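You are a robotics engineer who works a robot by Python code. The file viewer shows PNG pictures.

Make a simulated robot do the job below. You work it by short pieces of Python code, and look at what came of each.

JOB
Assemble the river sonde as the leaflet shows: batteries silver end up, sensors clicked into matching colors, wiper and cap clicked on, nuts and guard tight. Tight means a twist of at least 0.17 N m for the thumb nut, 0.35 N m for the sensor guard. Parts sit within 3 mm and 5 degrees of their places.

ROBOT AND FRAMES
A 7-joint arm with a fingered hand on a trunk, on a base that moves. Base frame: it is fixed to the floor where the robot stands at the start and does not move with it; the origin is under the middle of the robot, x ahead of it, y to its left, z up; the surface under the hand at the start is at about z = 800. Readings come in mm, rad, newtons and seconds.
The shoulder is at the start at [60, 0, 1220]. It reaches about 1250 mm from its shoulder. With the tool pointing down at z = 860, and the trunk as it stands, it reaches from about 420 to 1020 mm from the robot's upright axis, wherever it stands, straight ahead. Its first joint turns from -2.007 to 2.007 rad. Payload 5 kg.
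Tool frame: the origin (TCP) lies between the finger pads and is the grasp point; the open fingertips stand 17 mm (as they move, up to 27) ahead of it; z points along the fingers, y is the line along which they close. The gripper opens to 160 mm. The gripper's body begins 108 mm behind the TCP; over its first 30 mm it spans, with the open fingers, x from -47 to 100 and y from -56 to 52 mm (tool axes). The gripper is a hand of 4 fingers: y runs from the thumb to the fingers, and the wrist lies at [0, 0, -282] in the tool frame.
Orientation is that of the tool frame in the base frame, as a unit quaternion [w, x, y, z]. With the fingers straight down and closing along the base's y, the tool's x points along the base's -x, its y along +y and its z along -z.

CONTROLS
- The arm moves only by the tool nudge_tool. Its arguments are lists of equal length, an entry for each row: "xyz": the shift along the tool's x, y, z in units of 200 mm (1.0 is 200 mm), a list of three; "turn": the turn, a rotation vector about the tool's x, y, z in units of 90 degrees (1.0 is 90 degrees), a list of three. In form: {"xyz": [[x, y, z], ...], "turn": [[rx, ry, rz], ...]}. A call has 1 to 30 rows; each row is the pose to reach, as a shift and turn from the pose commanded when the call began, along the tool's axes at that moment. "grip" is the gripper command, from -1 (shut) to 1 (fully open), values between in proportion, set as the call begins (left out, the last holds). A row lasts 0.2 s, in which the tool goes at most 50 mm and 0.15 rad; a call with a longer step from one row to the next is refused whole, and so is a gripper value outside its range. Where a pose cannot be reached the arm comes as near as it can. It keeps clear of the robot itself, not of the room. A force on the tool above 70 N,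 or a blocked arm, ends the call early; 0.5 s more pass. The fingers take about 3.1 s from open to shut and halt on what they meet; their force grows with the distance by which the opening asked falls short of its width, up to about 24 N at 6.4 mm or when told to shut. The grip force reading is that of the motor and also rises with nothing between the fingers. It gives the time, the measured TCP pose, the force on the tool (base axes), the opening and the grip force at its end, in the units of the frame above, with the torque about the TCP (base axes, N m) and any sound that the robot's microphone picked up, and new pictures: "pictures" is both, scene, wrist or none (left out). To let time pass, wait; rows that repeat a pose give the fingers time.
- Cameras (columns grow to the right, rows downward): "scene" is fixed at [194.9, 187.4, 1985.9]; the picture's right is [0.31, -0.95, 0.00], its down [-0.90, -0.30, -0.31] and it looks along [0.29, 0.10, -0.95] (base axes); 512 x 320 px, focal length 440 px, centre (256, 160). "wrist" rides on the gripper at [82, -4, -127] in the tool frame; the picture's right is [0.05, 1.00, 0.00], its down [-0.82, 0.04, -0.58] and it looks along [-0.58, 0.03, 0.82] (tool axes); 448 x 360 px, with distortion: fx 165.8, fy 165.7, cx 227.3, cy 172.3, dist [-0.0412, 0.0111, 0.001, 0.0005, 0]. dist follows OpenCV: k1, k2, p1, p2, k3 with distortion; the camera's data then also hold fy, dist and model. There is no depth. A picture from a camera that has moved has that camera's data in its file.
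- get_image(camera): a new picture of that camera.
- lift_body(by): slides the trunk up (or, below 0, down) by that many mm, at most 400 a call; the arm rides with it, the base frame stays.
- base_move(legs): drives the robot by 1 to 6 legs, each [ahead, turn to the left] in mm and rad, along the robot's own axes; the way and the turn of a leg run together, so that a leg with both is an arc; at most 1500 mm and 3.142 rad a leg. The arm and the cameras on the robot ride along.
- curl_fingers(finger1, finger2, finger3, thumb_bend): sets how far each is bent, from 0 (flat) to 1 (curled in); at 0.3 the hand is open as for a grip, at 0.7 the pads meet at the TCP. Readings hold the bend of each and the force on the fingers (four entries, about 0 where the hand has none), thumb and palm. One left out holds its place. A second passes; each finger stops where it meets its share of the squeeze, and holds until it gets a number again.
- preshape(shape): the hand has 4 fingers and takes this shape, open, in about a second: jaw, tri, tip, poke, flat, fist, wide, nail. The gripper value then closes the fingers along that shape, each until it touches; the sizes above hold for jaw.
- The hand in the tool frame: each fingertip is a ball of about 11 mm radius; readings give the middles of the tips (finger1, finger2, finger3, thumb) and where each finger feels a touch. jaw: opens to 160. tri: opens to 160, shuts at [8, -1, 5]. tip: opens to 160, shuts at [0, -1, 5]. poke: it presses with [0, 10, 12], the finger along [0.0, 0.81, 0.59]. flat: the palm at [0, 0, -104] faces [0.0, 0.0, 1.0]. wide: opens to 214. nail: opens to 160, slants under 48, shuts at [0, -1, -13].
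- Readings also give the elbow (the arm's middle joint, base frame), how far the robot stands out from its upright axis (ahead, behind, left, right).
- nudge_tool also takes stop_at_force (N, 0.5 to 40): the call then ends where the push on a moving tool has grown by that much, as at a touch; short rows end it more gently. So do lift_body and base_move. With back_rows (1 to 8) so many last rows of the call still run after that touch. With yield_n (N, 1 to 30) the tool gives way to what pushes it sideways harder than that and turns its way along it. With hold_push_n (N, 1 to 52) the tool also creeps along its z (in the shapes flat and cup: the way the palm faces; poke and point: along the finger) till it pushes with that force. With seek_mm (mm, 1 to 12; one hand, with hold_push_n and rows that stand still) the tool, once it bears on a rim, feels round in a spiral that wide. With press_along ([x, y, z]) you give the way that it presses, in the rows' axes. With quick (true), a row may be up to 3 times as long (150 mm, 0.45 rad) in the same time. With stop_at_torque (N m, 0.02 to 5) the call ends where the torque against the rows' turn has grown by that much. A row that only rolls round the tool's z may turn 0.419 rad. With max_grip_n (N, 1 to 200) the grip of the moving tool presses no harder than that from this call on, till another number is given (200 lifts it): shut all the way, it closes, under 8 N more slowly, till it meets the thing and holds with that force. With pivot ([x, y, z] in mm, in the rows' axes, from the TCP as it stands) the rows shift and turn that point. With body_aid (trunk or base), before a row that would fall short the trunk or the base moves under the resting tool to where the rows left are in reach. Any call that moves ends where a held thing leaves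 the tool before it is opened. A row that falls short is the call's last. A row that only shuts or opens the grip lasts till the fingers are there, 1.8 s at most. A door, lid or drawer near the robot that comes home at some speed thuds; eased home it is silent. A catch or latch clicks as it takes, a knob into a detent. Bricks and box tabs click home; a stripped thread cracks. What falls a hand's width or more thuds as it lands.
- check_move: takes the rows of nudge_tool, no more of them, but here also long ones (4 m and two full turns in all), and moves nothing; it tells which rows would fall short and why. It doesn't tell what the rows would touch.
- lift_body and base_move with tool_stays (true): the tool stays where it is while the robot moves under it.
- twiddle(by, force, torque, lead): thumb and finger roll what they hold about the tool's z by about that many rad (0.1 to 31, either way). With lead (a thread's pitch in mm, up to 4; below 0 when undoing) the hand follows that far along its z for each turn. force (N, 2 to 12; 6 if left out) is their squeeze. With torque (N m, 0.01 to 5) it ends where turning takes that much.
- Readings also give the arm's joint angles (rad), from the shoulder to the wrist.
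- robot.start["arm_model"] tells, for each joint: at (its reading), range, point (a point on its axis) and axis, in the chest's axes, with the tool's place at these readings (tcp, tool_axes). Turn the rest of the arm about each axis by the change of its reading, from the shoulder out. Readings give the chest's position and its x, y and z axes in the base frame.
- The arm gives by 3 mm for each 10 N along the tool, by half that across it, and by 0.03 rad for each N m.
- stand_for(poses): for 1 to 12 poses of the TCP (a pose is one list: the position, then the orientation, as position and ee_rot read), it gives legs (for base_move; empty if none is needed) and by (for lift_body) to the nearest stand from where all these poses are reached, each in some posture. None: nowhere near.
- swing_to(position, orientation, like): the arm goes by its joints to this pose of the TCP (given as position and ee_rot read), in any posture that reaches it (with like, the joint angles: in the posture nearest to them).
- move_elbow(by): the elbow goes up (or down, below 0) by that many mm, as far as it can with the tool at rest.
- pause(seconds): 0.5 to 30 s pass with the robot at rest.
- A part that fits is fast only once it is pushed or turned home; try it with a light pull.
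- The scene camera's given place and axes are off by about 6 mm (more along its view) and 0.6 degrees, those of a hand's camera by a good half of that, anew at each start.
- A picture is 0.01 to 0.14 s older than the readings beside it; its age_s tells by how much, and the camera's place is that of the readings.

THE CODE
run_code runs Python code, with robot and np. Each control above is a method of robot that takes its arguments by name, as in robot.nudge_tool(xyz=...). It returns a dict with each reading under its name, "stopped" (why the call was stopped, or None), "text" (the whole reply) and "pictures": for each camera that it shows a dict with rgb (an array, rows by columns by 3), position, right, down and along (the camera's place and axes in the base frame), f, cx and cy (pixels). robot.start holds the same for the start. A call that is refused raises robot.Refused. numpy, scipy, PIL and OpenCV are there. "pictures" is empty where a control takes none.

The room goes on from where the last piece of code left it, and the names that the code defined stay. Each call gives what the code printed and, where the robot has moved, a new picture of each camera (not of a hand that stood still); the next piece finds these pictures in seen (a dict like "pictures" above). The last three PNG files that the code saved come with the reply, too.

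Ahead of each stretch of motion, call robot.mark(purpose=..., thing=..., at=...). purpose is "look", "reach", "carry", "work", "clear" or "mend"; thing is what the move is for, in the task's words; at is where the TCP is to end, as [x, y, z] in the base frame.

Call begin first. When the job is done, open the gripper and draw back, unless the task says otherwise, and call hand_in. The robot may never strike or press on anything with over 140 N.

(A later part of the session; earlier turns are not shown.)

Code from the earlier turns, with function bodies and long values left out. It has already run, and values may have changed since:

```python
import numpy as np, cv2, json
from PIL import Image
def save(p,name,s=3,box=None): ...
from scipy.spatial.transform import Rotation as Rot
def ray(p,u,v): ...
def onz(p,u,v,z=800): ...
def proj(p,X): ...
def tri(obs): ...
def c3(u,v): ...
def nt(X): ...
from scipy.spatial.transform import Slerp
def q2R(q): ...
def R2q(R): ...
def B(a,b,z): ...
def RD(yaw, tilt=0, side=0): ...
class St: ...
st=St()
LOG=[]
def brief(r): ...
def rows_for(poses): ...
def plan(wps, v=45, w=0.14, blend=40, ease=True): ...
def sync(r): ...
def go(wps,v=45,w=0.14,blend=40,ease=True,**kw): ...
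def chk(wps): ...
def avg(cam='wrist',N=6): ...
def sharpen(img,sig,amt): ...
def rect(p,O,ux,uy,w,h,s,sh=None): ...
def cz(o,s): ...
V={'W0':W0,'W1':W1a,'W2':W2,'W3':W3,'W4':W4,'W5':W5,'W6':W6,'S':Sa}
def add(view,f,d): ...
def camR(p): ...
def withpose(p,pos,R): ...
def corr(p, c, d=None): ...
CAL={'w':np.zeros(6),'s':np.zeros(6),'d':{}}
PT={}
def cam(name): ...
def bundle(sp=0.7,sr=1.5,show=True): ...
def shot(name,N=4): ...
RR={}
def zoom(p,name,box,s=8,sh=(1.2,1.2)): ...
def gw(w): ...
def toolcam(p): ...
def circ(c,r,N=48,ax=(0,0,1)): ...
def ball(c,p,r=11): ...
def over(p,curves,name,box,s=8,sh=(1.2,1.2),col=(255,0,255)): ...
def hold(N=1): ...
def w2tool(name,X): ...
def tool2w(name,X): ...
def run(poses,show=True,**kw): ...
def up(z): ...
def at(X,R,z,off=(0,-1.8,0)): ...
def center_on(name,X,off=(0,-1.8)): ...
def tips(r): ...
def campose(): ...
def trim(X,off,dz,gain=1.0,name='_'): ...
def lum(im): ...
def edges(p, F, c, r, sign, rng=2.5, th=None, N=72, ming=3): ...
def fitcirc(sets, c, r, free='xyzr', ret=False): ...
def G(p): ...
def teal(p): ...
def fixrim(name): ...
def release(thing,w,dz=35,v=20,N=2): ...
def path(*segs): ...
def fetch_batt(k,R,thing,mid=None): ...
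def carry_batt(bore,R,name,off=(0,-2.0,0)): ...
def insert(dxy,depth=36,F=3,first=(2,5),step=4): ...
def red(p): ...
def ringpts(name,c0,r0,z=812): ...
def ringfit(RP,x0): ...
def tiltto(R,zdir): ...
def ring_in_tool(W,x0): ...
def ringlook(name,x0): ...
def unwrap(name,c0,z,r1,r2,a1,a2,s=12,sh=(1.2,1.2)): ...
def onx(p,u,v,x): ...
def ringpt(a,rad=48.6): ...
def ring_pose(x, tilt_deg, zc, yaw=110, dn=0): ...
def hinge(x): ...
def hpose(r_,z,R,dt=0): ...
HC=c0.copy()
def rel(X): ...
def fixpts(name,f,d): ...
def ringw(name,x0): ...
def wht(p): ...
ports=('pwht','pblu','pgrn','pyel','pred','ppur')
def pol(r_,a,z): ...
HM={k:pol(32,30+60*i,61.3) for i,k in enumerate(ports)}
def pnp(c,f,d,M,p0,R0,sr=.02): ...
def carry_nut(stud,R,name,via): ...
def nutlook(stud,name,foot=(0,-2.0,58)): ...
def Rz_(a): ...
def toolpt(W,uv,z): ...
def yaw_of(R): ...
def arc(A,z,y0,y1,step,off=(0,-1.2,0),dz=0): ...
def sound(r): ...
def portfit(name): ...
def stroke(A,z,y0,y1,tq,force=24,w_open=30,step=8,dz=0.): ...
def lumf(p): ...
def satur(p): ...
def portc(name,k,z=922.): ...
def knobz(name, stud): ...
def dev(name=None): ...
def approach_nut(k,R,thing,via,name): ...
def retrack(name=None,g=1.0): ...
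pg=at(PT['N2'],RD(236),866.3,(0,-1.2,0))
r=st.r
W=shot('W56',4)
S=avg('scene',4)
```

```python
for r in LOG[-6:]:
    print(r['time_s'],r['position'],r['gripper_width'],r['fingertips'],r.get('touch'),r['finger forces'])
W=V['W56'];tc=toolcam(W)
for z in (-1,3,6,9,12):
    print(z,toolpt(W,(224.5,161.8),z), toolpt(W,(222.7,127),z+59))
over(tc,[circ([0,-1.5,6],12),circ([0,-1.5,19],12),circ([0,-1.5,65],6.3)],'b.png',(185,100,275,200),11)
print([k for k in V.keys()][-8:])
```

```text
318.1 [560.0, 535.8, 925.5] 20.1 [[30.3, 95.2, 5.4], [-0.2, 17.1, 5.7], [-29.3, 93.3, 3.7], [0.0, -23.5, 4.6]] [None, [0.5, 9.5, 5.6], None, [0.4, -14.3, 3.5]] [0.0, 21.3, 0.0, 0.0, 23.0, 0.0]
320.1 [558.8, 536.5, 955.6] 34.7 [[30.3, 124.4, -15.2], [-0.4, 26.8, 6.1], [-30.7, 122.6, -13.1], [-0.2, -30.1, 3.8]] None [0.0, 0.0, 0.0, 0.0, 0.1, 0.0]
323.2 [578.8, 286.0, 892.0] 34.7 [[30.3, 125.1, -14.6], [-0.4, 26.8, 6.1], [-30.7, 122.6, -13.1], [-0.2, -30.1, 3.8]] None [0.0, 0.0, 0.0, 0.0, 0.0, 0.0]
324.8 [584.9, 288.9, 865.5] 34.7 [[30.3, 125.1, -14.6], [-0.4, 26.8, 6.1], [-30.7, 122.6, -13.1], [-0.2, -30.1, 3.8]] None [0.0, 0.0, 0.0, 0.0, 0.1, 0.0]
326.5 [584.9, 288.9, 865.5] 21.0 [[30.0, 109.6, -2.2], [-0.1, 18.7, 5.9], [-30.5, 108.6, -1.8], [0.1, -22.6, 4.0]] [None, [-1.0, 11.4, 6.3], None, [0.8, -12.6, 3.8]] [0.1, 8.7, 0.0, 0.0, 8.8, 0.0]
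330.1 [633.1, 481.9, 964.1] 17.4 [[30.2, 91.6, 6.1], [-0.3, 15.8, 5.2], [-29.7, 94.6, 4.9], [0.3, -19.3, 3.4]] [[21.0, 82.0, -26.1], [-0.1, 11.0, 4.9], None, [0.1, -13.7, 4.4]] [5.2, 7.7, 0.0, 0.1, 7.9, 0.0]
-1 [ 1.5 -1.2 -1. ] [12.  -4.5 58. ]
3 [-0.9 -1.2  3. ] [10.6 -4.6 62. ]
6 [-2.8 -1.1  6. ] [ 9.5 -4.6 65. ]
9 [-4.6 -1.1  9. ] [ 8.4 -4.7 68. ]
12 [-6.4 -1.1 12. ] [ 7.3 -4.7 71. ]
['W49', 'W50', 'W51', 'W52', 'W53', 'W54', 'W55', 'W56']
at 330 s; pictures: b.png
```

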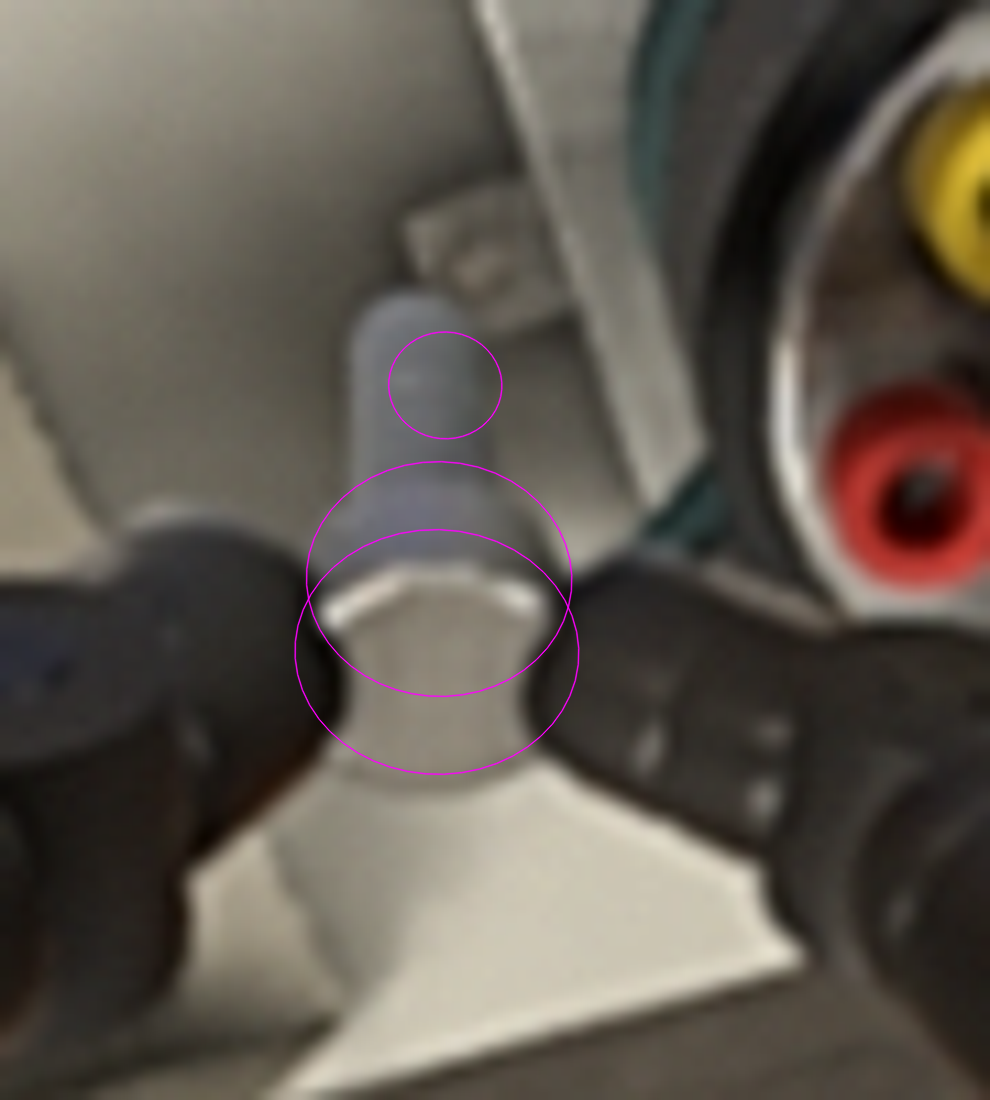

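```python
for k in ['W44','W45','W46','W47','W48','W49','W50','W51','W52','W53','W54','W55']:
    if k in RR: print(k,RR[k]['time_s'],RR[k]['position'],RR[k]['gripper_width'])
ims=[]
for k in ['W50','W51','W52','W56']:
    ims.append(np.array(Image.fromarray(sharpen(V[k]['rgb'],1.2,1.2)).crop((195,110,255,185)).resize((480,600),Image.BICUBIC)))
Image.fromarray(np.hstack(ims)).save('a.png')
```

```text
W44 173.7 [626.2, 562.4, 902.1] 88.5
W45 177.4 [625.6, 563.1, 1033.7] 159.6
W46 182.4 [563.3, 338.4, 894.8] 38.0
W47 188.0 [559.9, 532.1, 940.6] 19.8
W48 190.4 [559.6, 533.0, 926.7] 19.9
W49 206.1 [561.2, 531.8, 926.8] 27.0
W50 244.0 [557.7, 533.1, 924.1] 19.2
W51 271.9 [559.2, 533.5, 924.7] 19.3
W52 273.0 [559.3, 533.3, 925.2] 18.9
W53 318.1 [560.0, 535.8, 925.5] 20.1
W54 323.2 [578.8, 286.0, 892.0] 34.7
W55 330.1 [633.1, 481.9, 964.1] 17.4
at 330 s; pictures: a.png
```

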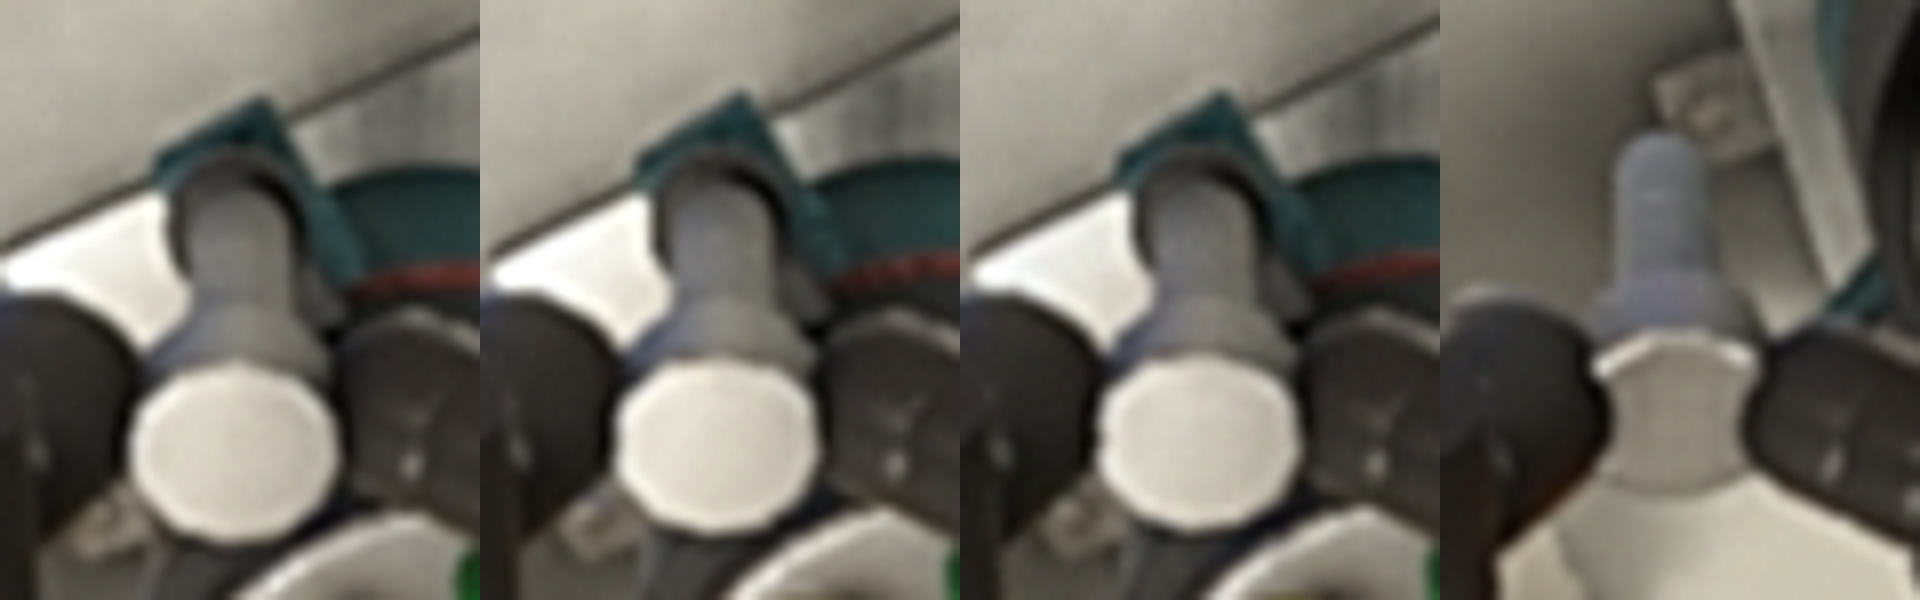

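```python
p0=st.p.copy();R0=st.R
p1=p0+R0.apply([3.5,0,0])
pe=np.r_[p1[:2],1030]
robot.mark(purpose='mend',thing='thumb nut',at=pe.tolist())
ps=[(p0+R0.apply([1.5,0,0]),R0),(p1+[0,0,2],R0)]+[(np.r_[p1[:2],z],R0) for z in np.linspace(972,1030,9)]
r=run(ps,stop_at_force=12,pictures='wrist');tips(r)
W=shot('W57',3);dev('W57')
zoom(W,'a.png',(100,20,350,260),5);zoom(W,'b.png',(185,100,275,200),11)
```

```text
t 333.6 pos [630.7, 481.6, 1028.2] yaw 176.1 z [-0.007, 0.02, -1.0] F [0.1, 0.2, 0.2] T [-0.05, 0.0, 0.0] w 17.4 g 10.2 stop None
tips [[30.0, 93.9, 4.3], [-0.3, 15.8, 5.2], [-29.7, 94.6, 4.9], [0.3, -19.3, 3.4]] touch [None, [-1.0, 10.5, 4.9], None, [-0.2, -13.3, 4.2]] ff [0.0, 7.6, 0.0, 0.0, 7.7, 0.0]
dev [ 0.9 -0.9 -1.2]
at 334 s; pictures: scene, wrist, a.png, b.png
```

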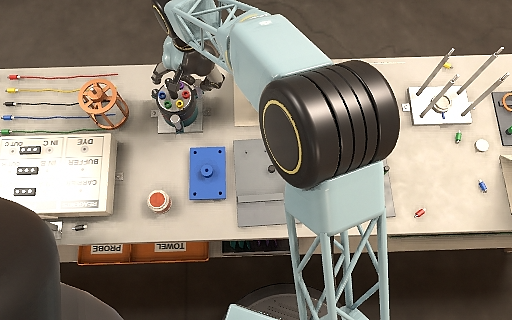

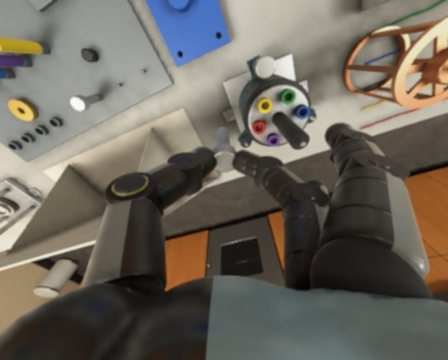

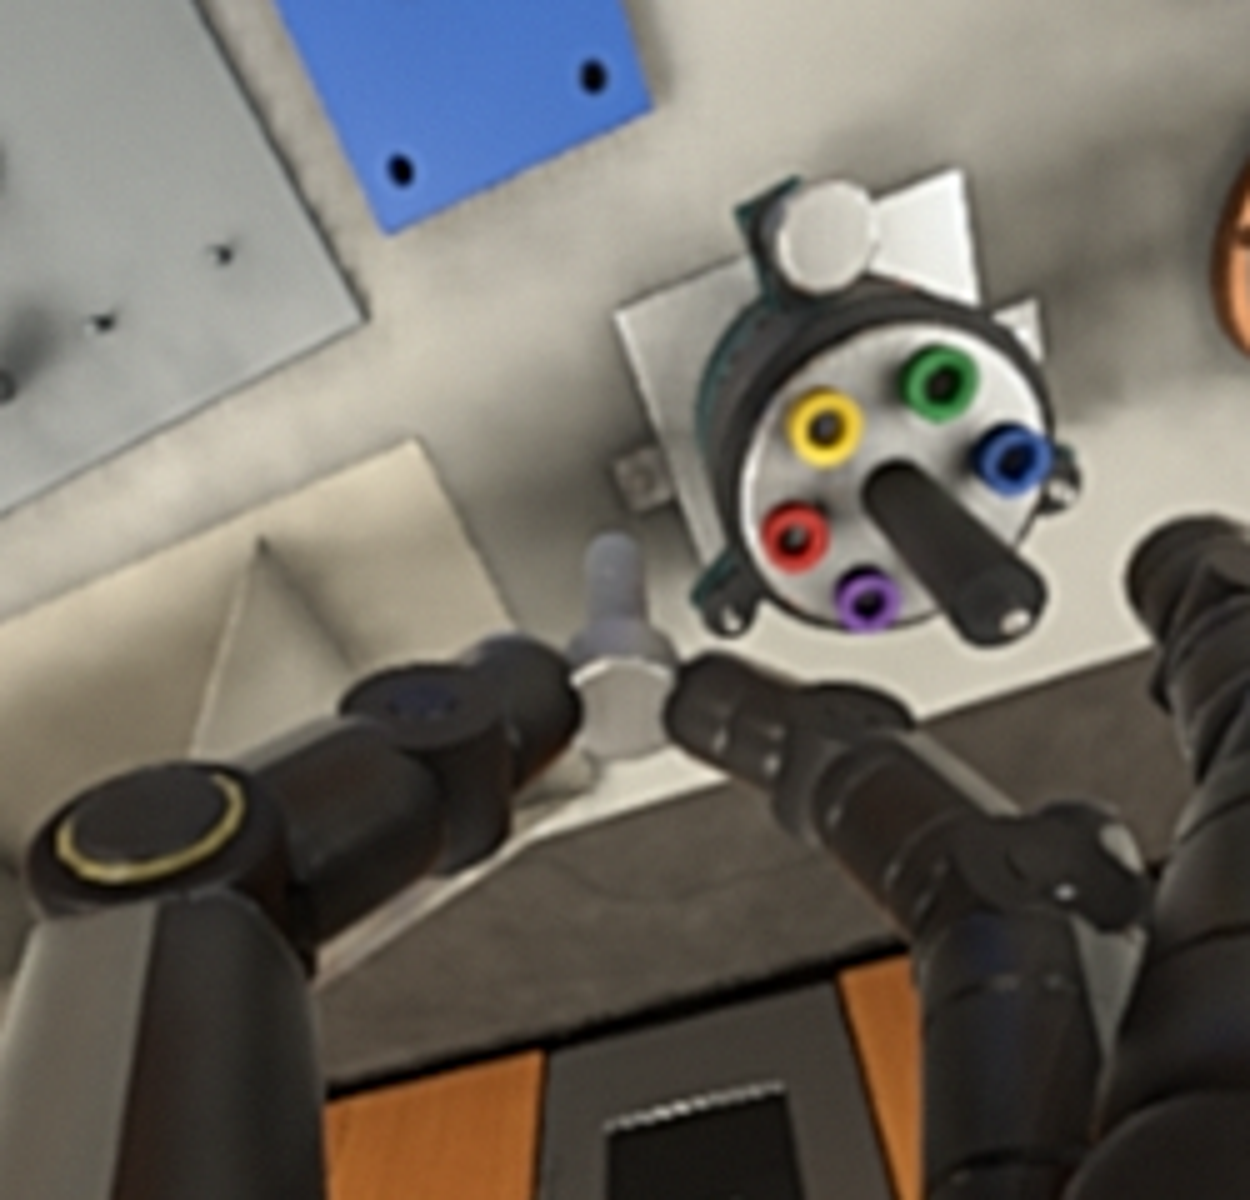

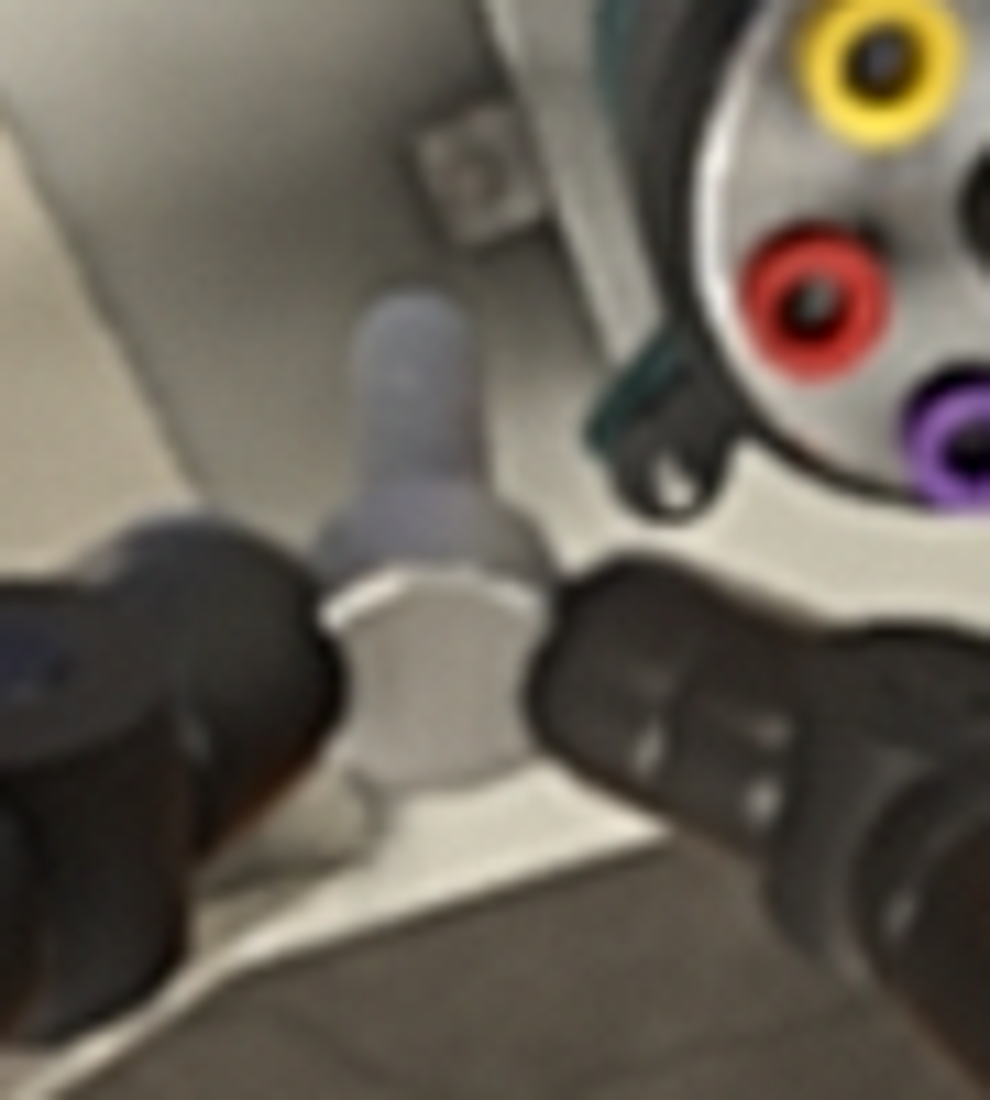

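```python
W=V['W57'];tc=toolcam(W)
def cyl(c,d,r,n=48):
    d=np.array(d,float);d/=np.linalg.norm(d);a=np.cross(d,[0,1,0]);a/=np.linalg.norm(a);b=np.cross(d,a)
    th=np.linspace(0,2*np.pi,n+1)[:,None];return np.array(c)+r*(np.cos(th)*a+np.sin(th)*b)
top=toolpt(W,(224.2,161.3),4.7);foot=toolpt(W,(222.0,130.3),63.4);d=(foot-top)/np.linalg.norm(foot-top);print(top,foot,d,np.linalg.norm(foot-top))
over(tc,[cyl(top,d,11.7),cyl(top+13*d,d,11.7),cyl(foot,d,6.3)],'b.png',(185,100,275,200),11)
# finger joints by back projection on their side planes
def onx(W,uv,x):
    a=toolpt(W,uv,0.);b=toolpt(W,uv,-50.);k=(x-a[0])/(b[0]-a[0]);return a+k*(b-a)
W=V['W56']
for nm,uv,x in [('f2 dip',(815,488),10),('f2 pip',(930,585),10),('f2 prox out',(955,700),10),('f2 prox in',(855,700),10),('f2 prox2 out',(940,840),10),('f1 dip',(1080,400),40),('f1 pip',(1140,490),40),('f1 prox in',(965,700),40),('f1 prox out',(1240,680),40),('th ip',(555,480),13),('th mp',(390,555),15),('th out',(315,580),15),('th prox out',(255,840),15),('th prox in',(495,800),15)]:
    print(nm,onx(W,np.array(uv)/3,x).round(0))
over(cam('W57'),[PT[k] for k in ('sFP','sFM','stL')]+[circ(np.r_[HC[:2],922]+HM[k]*[1,1,0],5.3) for k in ports]+[circ(np.r_[HC[:2],993],9),np.r_[HC[:2],1002],circ(np.r_[PT['sN'][:2],927],12)],'a.png',(210,40,330,160),10)
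```

```text
[-1.4 -1.4  4.7] [ 6.  -5.3 63.4] [ 0.1 -0.1  1. ] 59.287761991527134
f2 dip [ 10.  37. -13.]
f2 pip [ 10.  53. -50.]
f2 prox out [ 10.  46. -78.]
f2 prox in [ 10.  29. -79.]
f2 prox2 out [  10.   34. -100.]
f1 dip [ 40.  94. -17.]
f1 pip [ 40.  76. -58.]
f1 prox in [ 40.  26. -99.]
f1 prox out [ 40.  57. -96.]
th ip [ 13. -31. -19.]
th mp [ 15. -56. -53.]
th out [ 15. -67. -61.]
th prox out [  15.  -48. -103.]
th prox in [ 15. -22. -98.]
at 334 s; pictures: b.png, a.png
```

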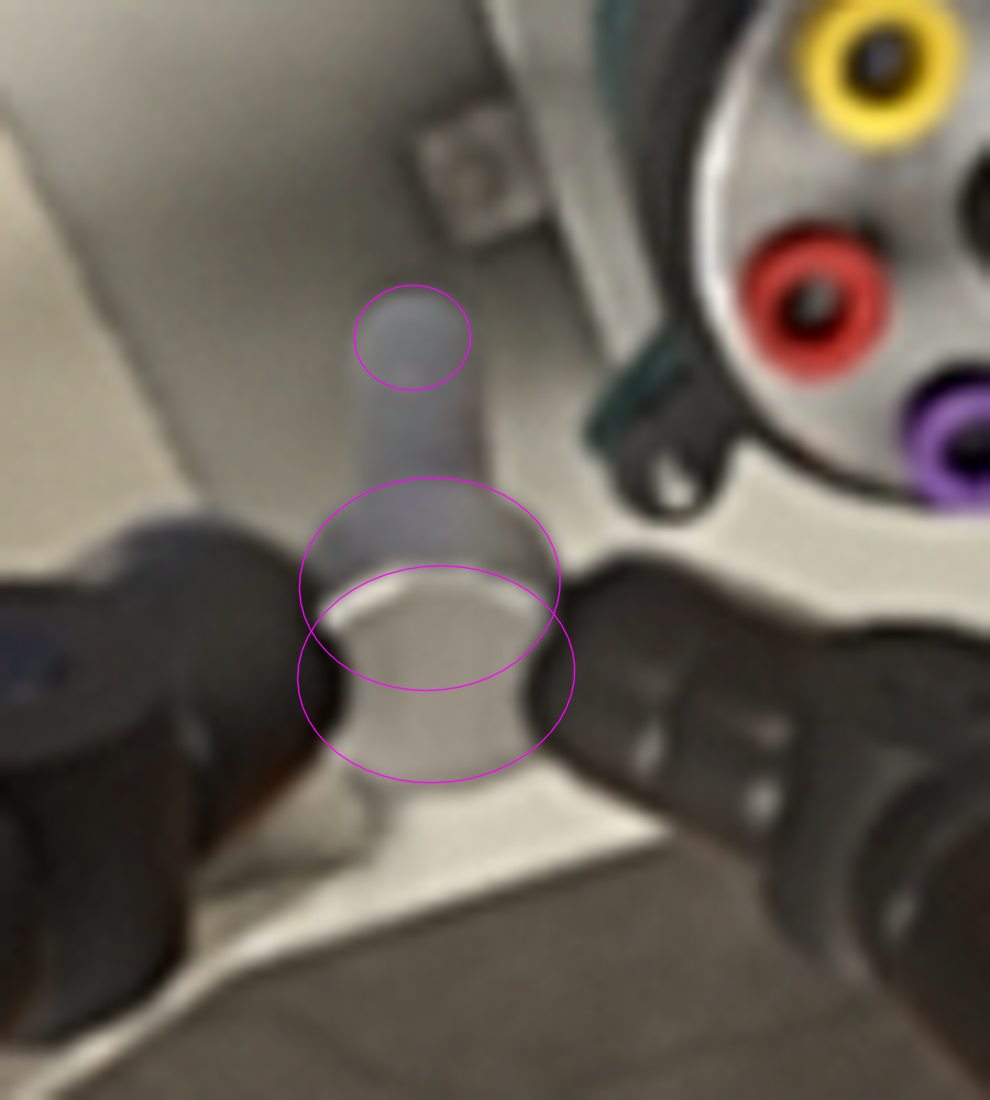

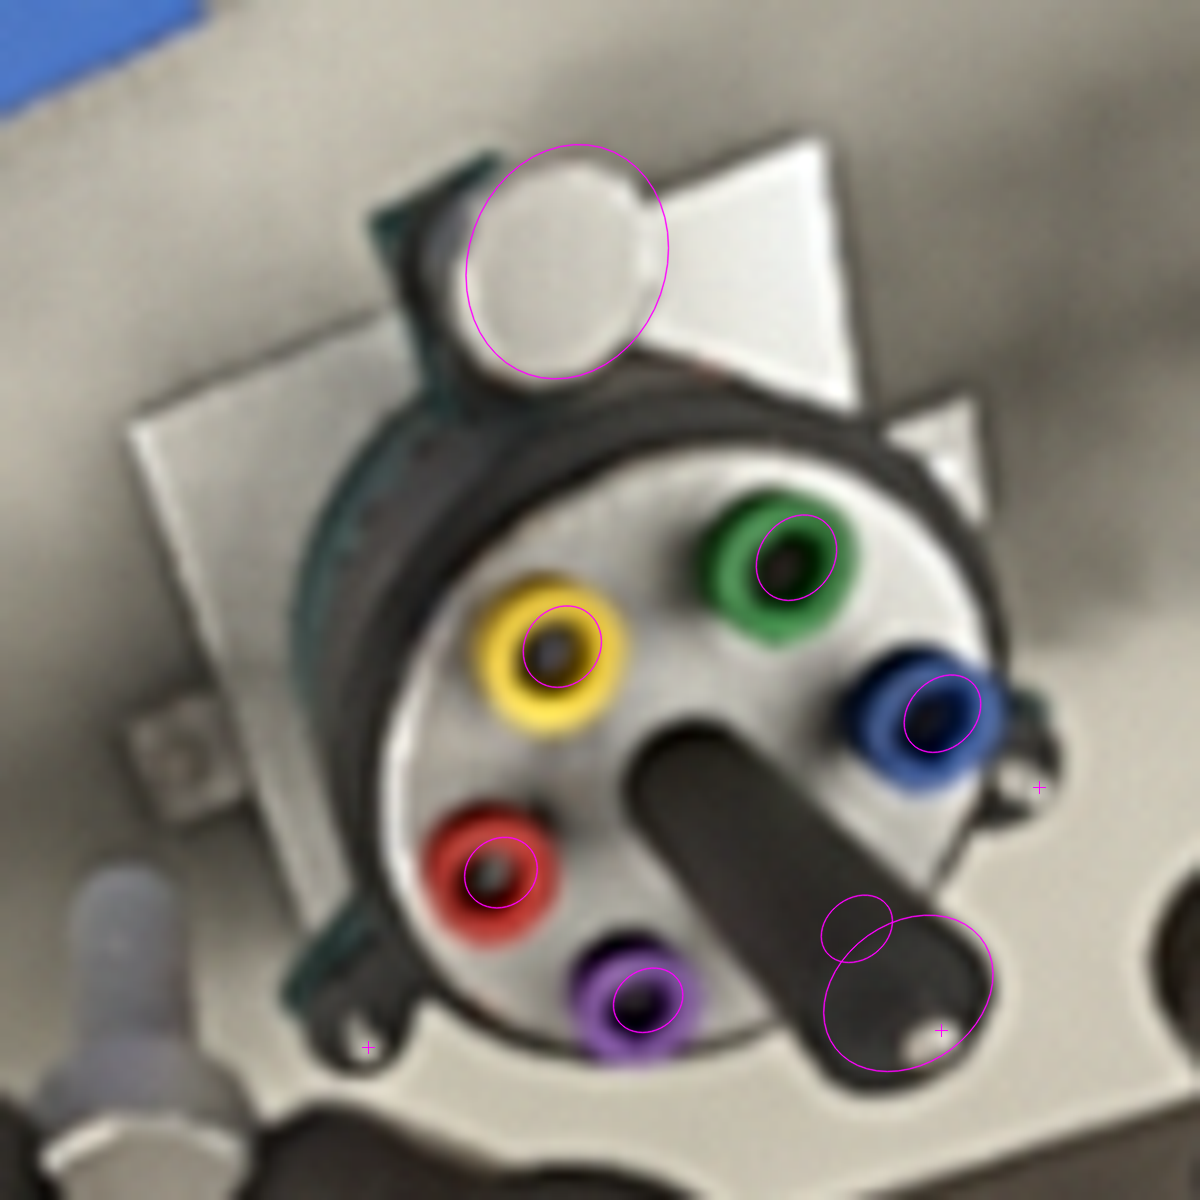

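```python
def handpts(w=24,idle='both'):
    h=w/2
    ch=[[(0,h+8,5.5,9.5),(0,h+26,-15,11),(0,h+42,-52,13),(0,32,-104,13)],
        [(0,-h-13,4,12.5),(0,-h-25,-20,14),(0,-h-45,-54,15),(0,-35,-104,15)]]
    for x in (30,-30):
        if idle in('both','down'): ch.append([(x,94,5,9.5),(x,88,-22,11),(x,70,-58,13),(x,35,-104,13)])
        if idle in('both','up'): ch.append([(x,124,-14,9.5),(x,106,-36,11),(x,78,-64,13),(x,35,-104,13)])
        if idle=='both': ch.append([(x,110,-2,9.5),(x,97,-28,11)])
    P=[]
    for c in ch:
        c=np.array(c,float)
        for a,b in zip(c[:-1],c[1:]): P+= [a+(b-a)*k for k in np.linspace(0,1,8)]
    for x in np.linspace(-42,92,8):
        for y in np.linspace(-48,48,6): P.append(np.array([x,y,-112 if x<55 else -116,8.]))
    return np.array(P)
OBS={'post':(HC[:2],9.5,993),'pin':(HC[:2],3,1002),'head':(HC[:2],52,922),'nutN':(PT['sN'][:2],12,927),'guard':(B(786,515,0)[:2],55,958)}
def clear(poses,w=24,idle='both',skip=(),extra=None,sub=3):
    H=handpts(w,idle)
    if extra is not None: H=np.vstack([H,extra])
    ps=[(st.p,st.R)]+list(poses);res={}
    for i in range(1,len(ps)):
        sl=Slerp([0,1],Rot.concatenate([ps[i-1][1],ps[i][1]]))
        for k in np.linspace(0,1,sub+1)[1:]:
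            X=np.array(ps[i-1][0])*(1-k)+np.array(ps[i][0])*k+sl(k).apply(H[:,:3])
            for nm,(c,rr,zt) in OBS.items():
                if nm in skip: continue
                dr=np.linalg.norm(X[:,:2]-c,axis=1)-rr;dz=X[:,2]-zt
                dd=np.where((dr>0)&(dz>0),np.hypot(dr,dz),np.maximum(dr,dz))-H[:,3]
                if nm not in res or dd.min()<res[nm][0]: res[nm]=(round(float(dd.min()),1),i)
    res={k:v for k,v in res.items() if v[0]<25};print('clear',res);return min([v[0] for v in res.values()]+[25])
retrack('W57')
ax=np.cross(d,[0,0,1]);Rc=Rot.from_rotvec(ax/np.linalg.norm(ax)*np.arcsin(np.linalg.norm(ax)))
Rn=RD(146)*Rc;print(Rn.apply(d))
FOOT=foot.copy();DN=d.copy()
ph=np.r_[PT['sFM'][:2],878+4]-Rn.apply(foot);print(ph,nt(ph))
ps=path(([(np.r_[ph[:2],1032],Rn),(ph+[0,0,30],Rn),(ph+[0,0,10],Rn)],dict(v=20,w=0.1,blend=12)),([(ph,Rn)],dict(v=4,ease=False)))
print(len(ps));c=clear(ps,18,'down')
```

```text
dev [ 0.9 -0.9 -1.2]
rot dev [-0.11, 0.36, -1.37]
[-0.  0. -1.]
[682.3 521.5 945.9] [819.9 253.8 945.9]
14
clear {'pin': (21.0, 1), 'head': (16.4, 14)}
at 334 s; pictures: none, as the robot has not moved
```

```python
robot.mark(purpose='carry',thing='thumb nut',at=(ph-[0,0,13]).tolist())
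r=run(ps,pictures='wrist');tips(r)
W=shot('W58',4);dev('W58');tc=toolcam(W);s=w2tool('W58',PT['sFM']);print('stud',s,'target',FOOT+4*DN)
over(tc,[cyl(top,DN,11.7),cyl(FOOT,DN,6.3),cyl(s,DN,2.5),cyl(s+10.5*DN,DN,10)],'b.png',(195,100,255,185),13)
over(cam('W58'),[PT[k] for k in ('sFM','cFM','hFM')]+[circ(np.r_[HC[:2],922]+HM[k]*[1,1,0],5.3) for k in ports]+[np.r_[HC[:2],1002],circ(np.r_[PT['sN'][:2],927],12)],'a.png',(120,0,330,210),6)
```

```text
t 336.6 pos [682.5, 520.0, 947.8] yaw 145.6 z [0.136, -0.021, -0.991] F [-0.2, -0.6, -0.7] T [0.0, -0.03, 0.02] w 17.4 g 9.7 stop None
tips [[30.0, 93.9, 4.3], [-0.3, 15.8, 5.2], [-29.7, 94.6, 4.9], [0.3, -19.3, 3.4]] touch [None, [-0.1, 11.0, 5.5], None, [0.4, -13.2, 4.3]] ff [0.0, 7.7, 0.1, 0.1, 7.8, 0.1]
dev [-0.3 -1.6  2.7]
stud [ 7.3 -3.6 69.6] target [ 6.5 -5.6 67.4]
at 337 s; pictures: scene, wrist, b.png, a.png
```

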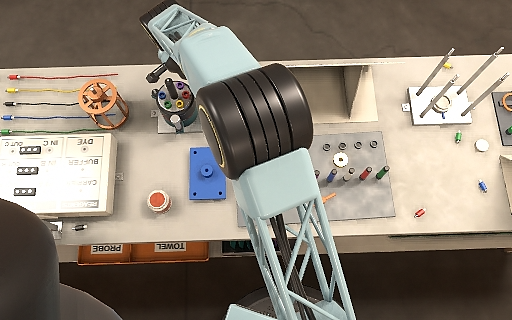

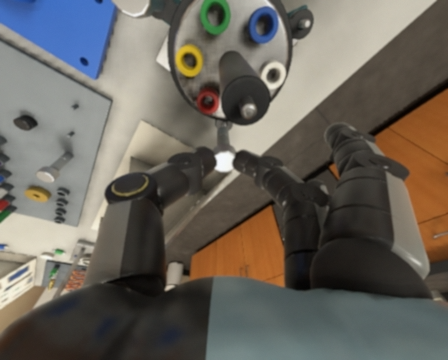

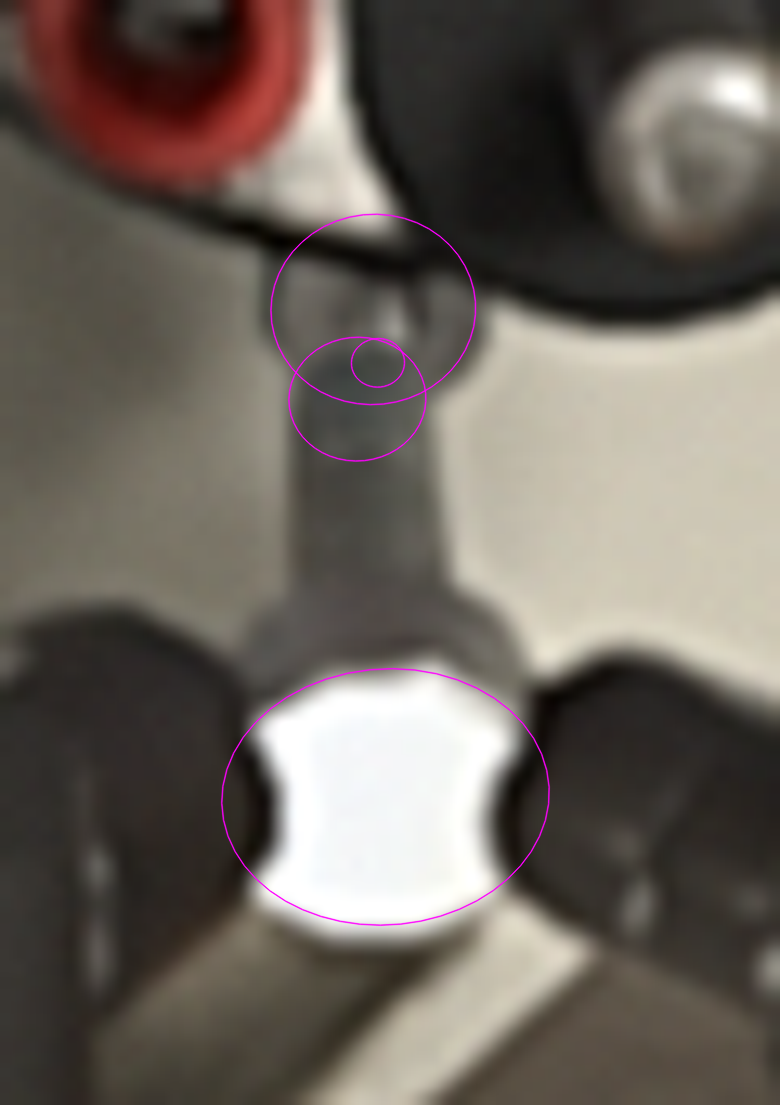

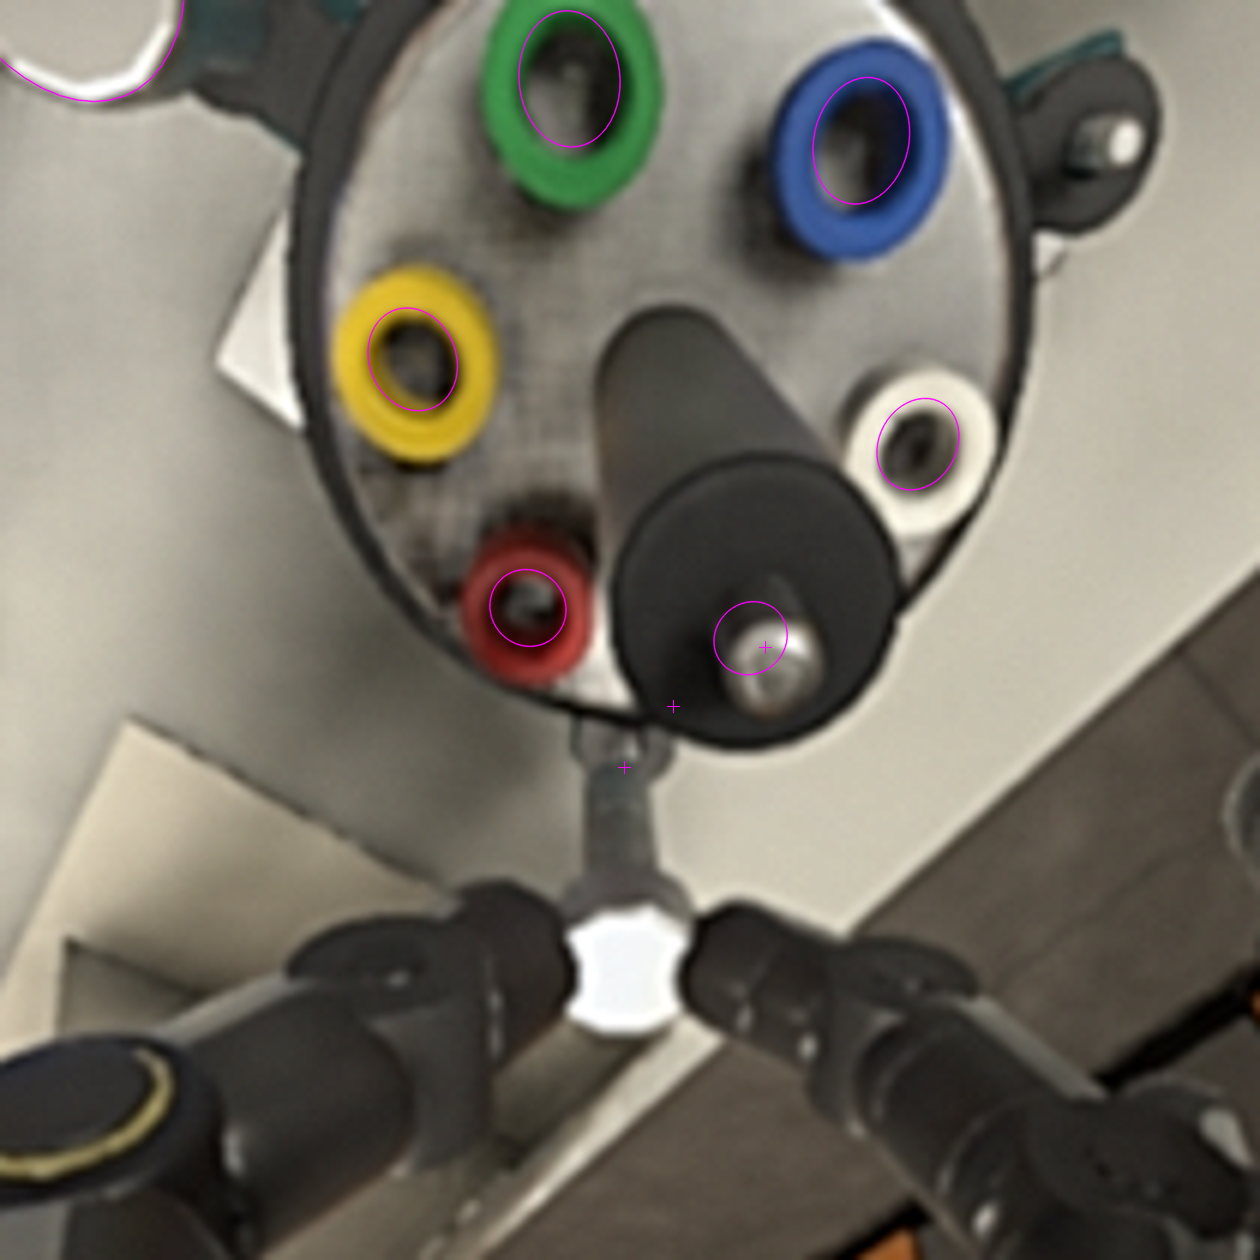

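```python
r=insert((0.5,2.2),depth=17,F=3,first=(2,4,6,8),step=3)
W=shot('W59',4);dev('W59');tc=toolcam(W);s=w2tool('W59',PT['sFM']);print('stud',s,'line',FOOT+(s[2]-FOOT[2])*DN)
over(tc,[cyl(top,DN,11.7),cyl(FOOT,DN,6.3),cyl(s,DN,2.5),cyl(s+10.5*DN,DN,10)],'b.png',(195,100,255,185),13)
```

```text
t 339.0 pos [683.5, 520.8, 931.8] yaw 145.6 z [0.136, -0.019, -0.991] F [2.7, -0.1, -0.6] T [-0.04, 0.02, -0.01] w 17.4 g 9.3 stop stopped in row 8: the force on the tool changed by as much as was asked; the commanded pose now lies on the row's line, as far along as the tool got
tips [[30.0, 93.9, 4.3], [-0.3, 15.8, 5.2], [-29.7, 94.6, 4.9], [0.3, -19.3, 3.4]] touch [None, [0.2, 10.7, 5.3], None, [-0.2, -13.4, 4.3]] ff [0.0, 8.7, 0.0, 0.1, 7.2, 0.0]
dev [ 0.5 -3.1 -0.4]
stud [ 6.3 -4.2 51.8] line [ 4.5 -4.5 51.9]
at 339 s; pictures: scene, wrist, b.png
```

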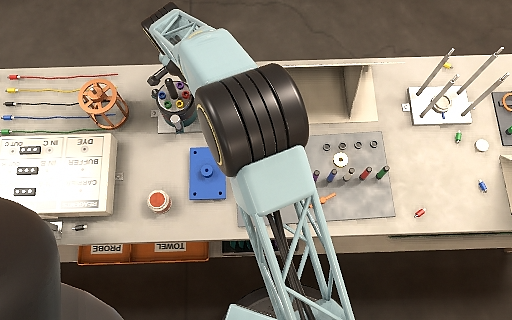

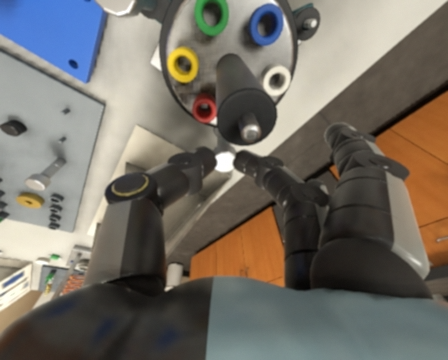

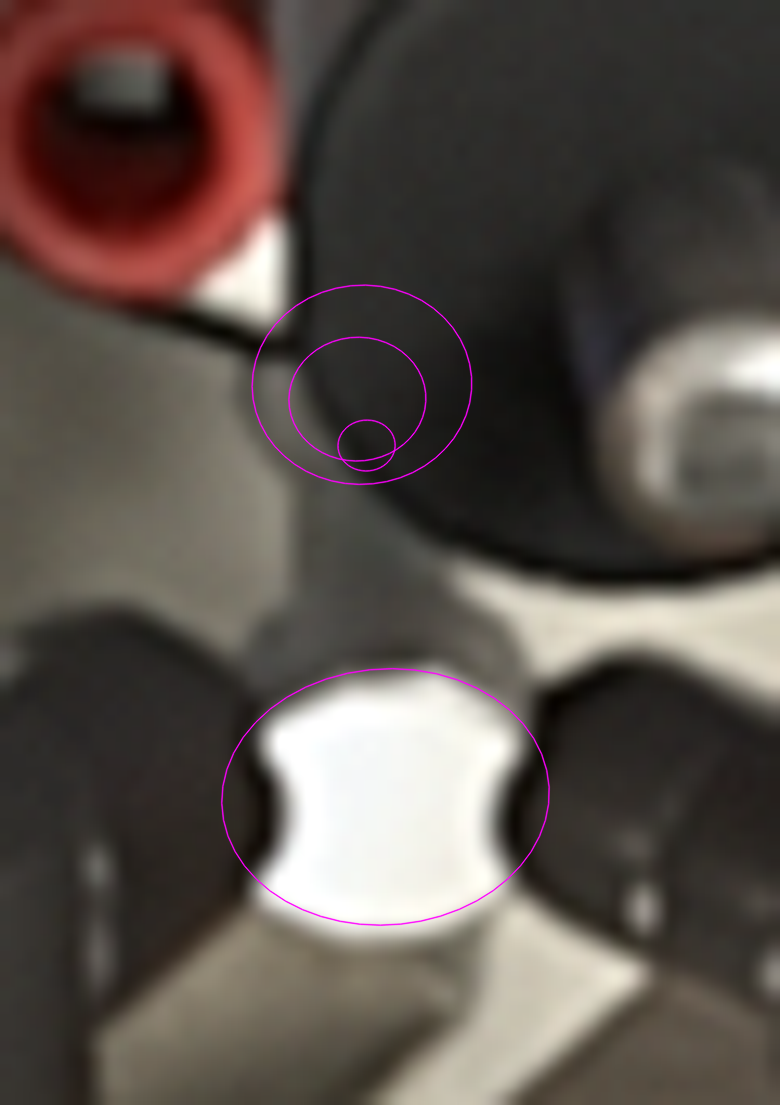

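```python
st.p=st.p+np.array([0.2,-2.0,0.5])
A=PT['sFM']
for y in (185,178,172,108,102,96,90):
    p0,R0=st.p.copy(),st.R;st.p,st.R=at(A,RD(y),926,(0,-1.2,0)),RD(y);print(y,end=' ');clear(hold(1),32,'both',skip=('head',));st.p,st.R=p0,R0
tgt=(at(A,RD(176),926.5,(0,-1.2,0)),RD(176))
ps=hold(2)+plan([tgt],v=4,w=0.13,ease=False)
clear(ps,32)
robot.mark(purpose='mend',thing='thumb nut',at=tgt[0].tolist())
r=run(ps,grip=gw(34),pictures='wrist');tips(r)
W=shot('W60',4);dev('W60');tc=toolcam(W);s=w2tool('W60',np.r_[A[:2],929]);print('nut top',s)
over(cam('W60'),[circ(np.r_[A[:2],929],12),circ(np.r_[A[:2],869],6.3)],'b.png',(195,100,255,195),12)
```

```text
185 clear {'post': (6.6, 1), 'pin': (10.6, 1)}
178 clear {'post': (14.0, 1), 'pin': (17.4, 1)}
172 clear {'post': (20.2, 1), 'pin': (23.4, 1)}
108 clear {}
102 clear {}
96 clear {'post': (23.4, 1)}
90 clear {'post': (17.5, 1), 'pin': (24.0, 1)}
clear {'post': (16.3, 7), 'pin': (19.5, 7), 'head': (0.8, 7)}
t 341.9 pos [681.2, 522.7, 925.7] yaw 175.9 z [-0.0, -0.008, -1.0] F [1.2, 0.0, -0.9] T [-0.01, 0.01, -0.02] w 33.1 g 0.0 stop None
tips [[30.2, 124.3, -14.8], [0.0, 27.8, 6.8], [-29.8, 121.2, -12.3], [-1.0, -30.0, 4.1]] touch None ff [0.0, 0.0, 0.0, 0.1, 0.0, 0.0]
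dev [-2.2  2.  -1.1]
nut top [-2.4 -3.  -3.8]
at 342 s; pictures: scene, wrist, b.png
```

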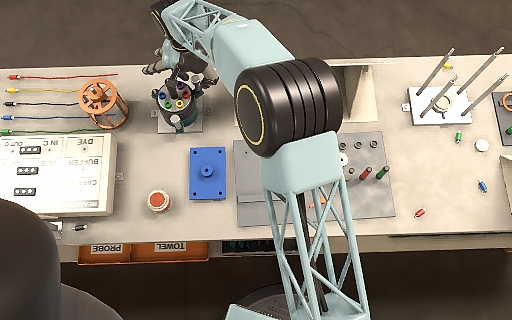

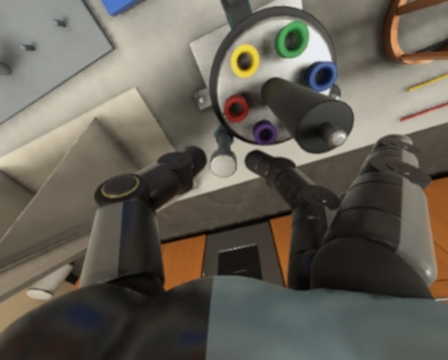

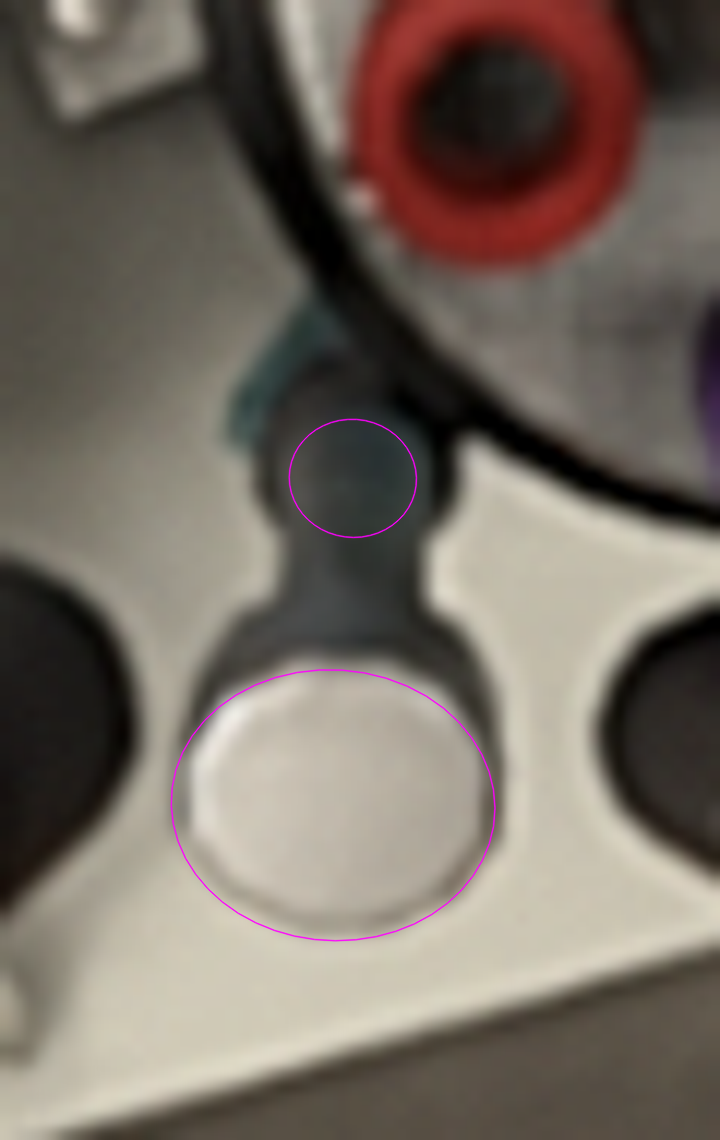

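```python
st.p=st.p+np.array([-1.6,1.5,-0.5])
def spin(A,z,y0,y1,n,force=14,w_open=30,tq=0.12,step=21):
    tot=0
    for i in range(n):
        yc=yaw_of(st.R);yc+=360*round((y0-yc)/360)
        if st.r['gripper_width']<w_open-4:
            run(hold(1)+arc(A,z,yc,y0,step),grip=gw(w_open),show=False);yc=y0
        p0=(at(A,RD(yc),z,(0,-1.2,0)),RD(yc))
        r=run([p0,p0]+arc(A,z,yc,y1,step,dz=-0.4),grip=-1,max_grip_n=force,show=False);tot+=yc-y1
        print(i,'t',r['time_s'],'tot',round(tot),'p',r['position'],'T',r['wrist_torque'][2],'F',r['ft_force'],'w',r['gripper_width'],'ff',r['finger forces'][:5],r['stopped'],sound(r))
        if r['stopped'] or r['wrist_torque'][2]>tq or np.linalg.norm(r['ft_force'])>12: break
    return r
robot.mark(purpose='work',thing='thumb nut',at=at(A,RD(96),926,(0,-1.2,0)).tolist())
r=spin(A,926.5,180,96,3)
W=shot('W61',3);dev('W61');tips(r)
over(cam('W61'),[circ(np.r_[A[:2],929],12),circ(np.r_[A[:2],869],6.3)],'b.png',(165,90,285,195),9)
```

```text
0 t 343.6 tot 80 p [683.1, 519.7, 924.6] T 0.02 F [-1.5, 3.7, -0.5] w 20.0 ff [0.0, 12.8, 0.0, 0.1, 12.5] None []
1 t 348.9 tot 164 p [682.7, 520.8, 925.2] T 0.02 F [-2.9, 3.7, 0.3] w 21.6 ff [0.0, 12.1, 0.0, 0.0, 13.9] None []
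2 t 354.0 tot 248 p [684.8, 519.2, 925.1] T 0.02 F [-4.4, 3.1, 1.4] w 21.9 ff [0.0, 10.0, 0.0, 0.0, 14.7] None []
dev [ 0.5 -0.2 -1.2]
tips [[29.4, 99.2, 3.0], [0.1, 19.6, 6.4], [-30.3, 102.2, 1.0], [0.7, -23.0, 3.9]] touch [None, [0.8, 11.9, 6.2], None, [-1.4, -13.9, 3.9]] ff [0.0, 10.0, 0.0, 0.0, 14.7, 0.0]
at 354 s; pictures: scene, wrist, b.png
```

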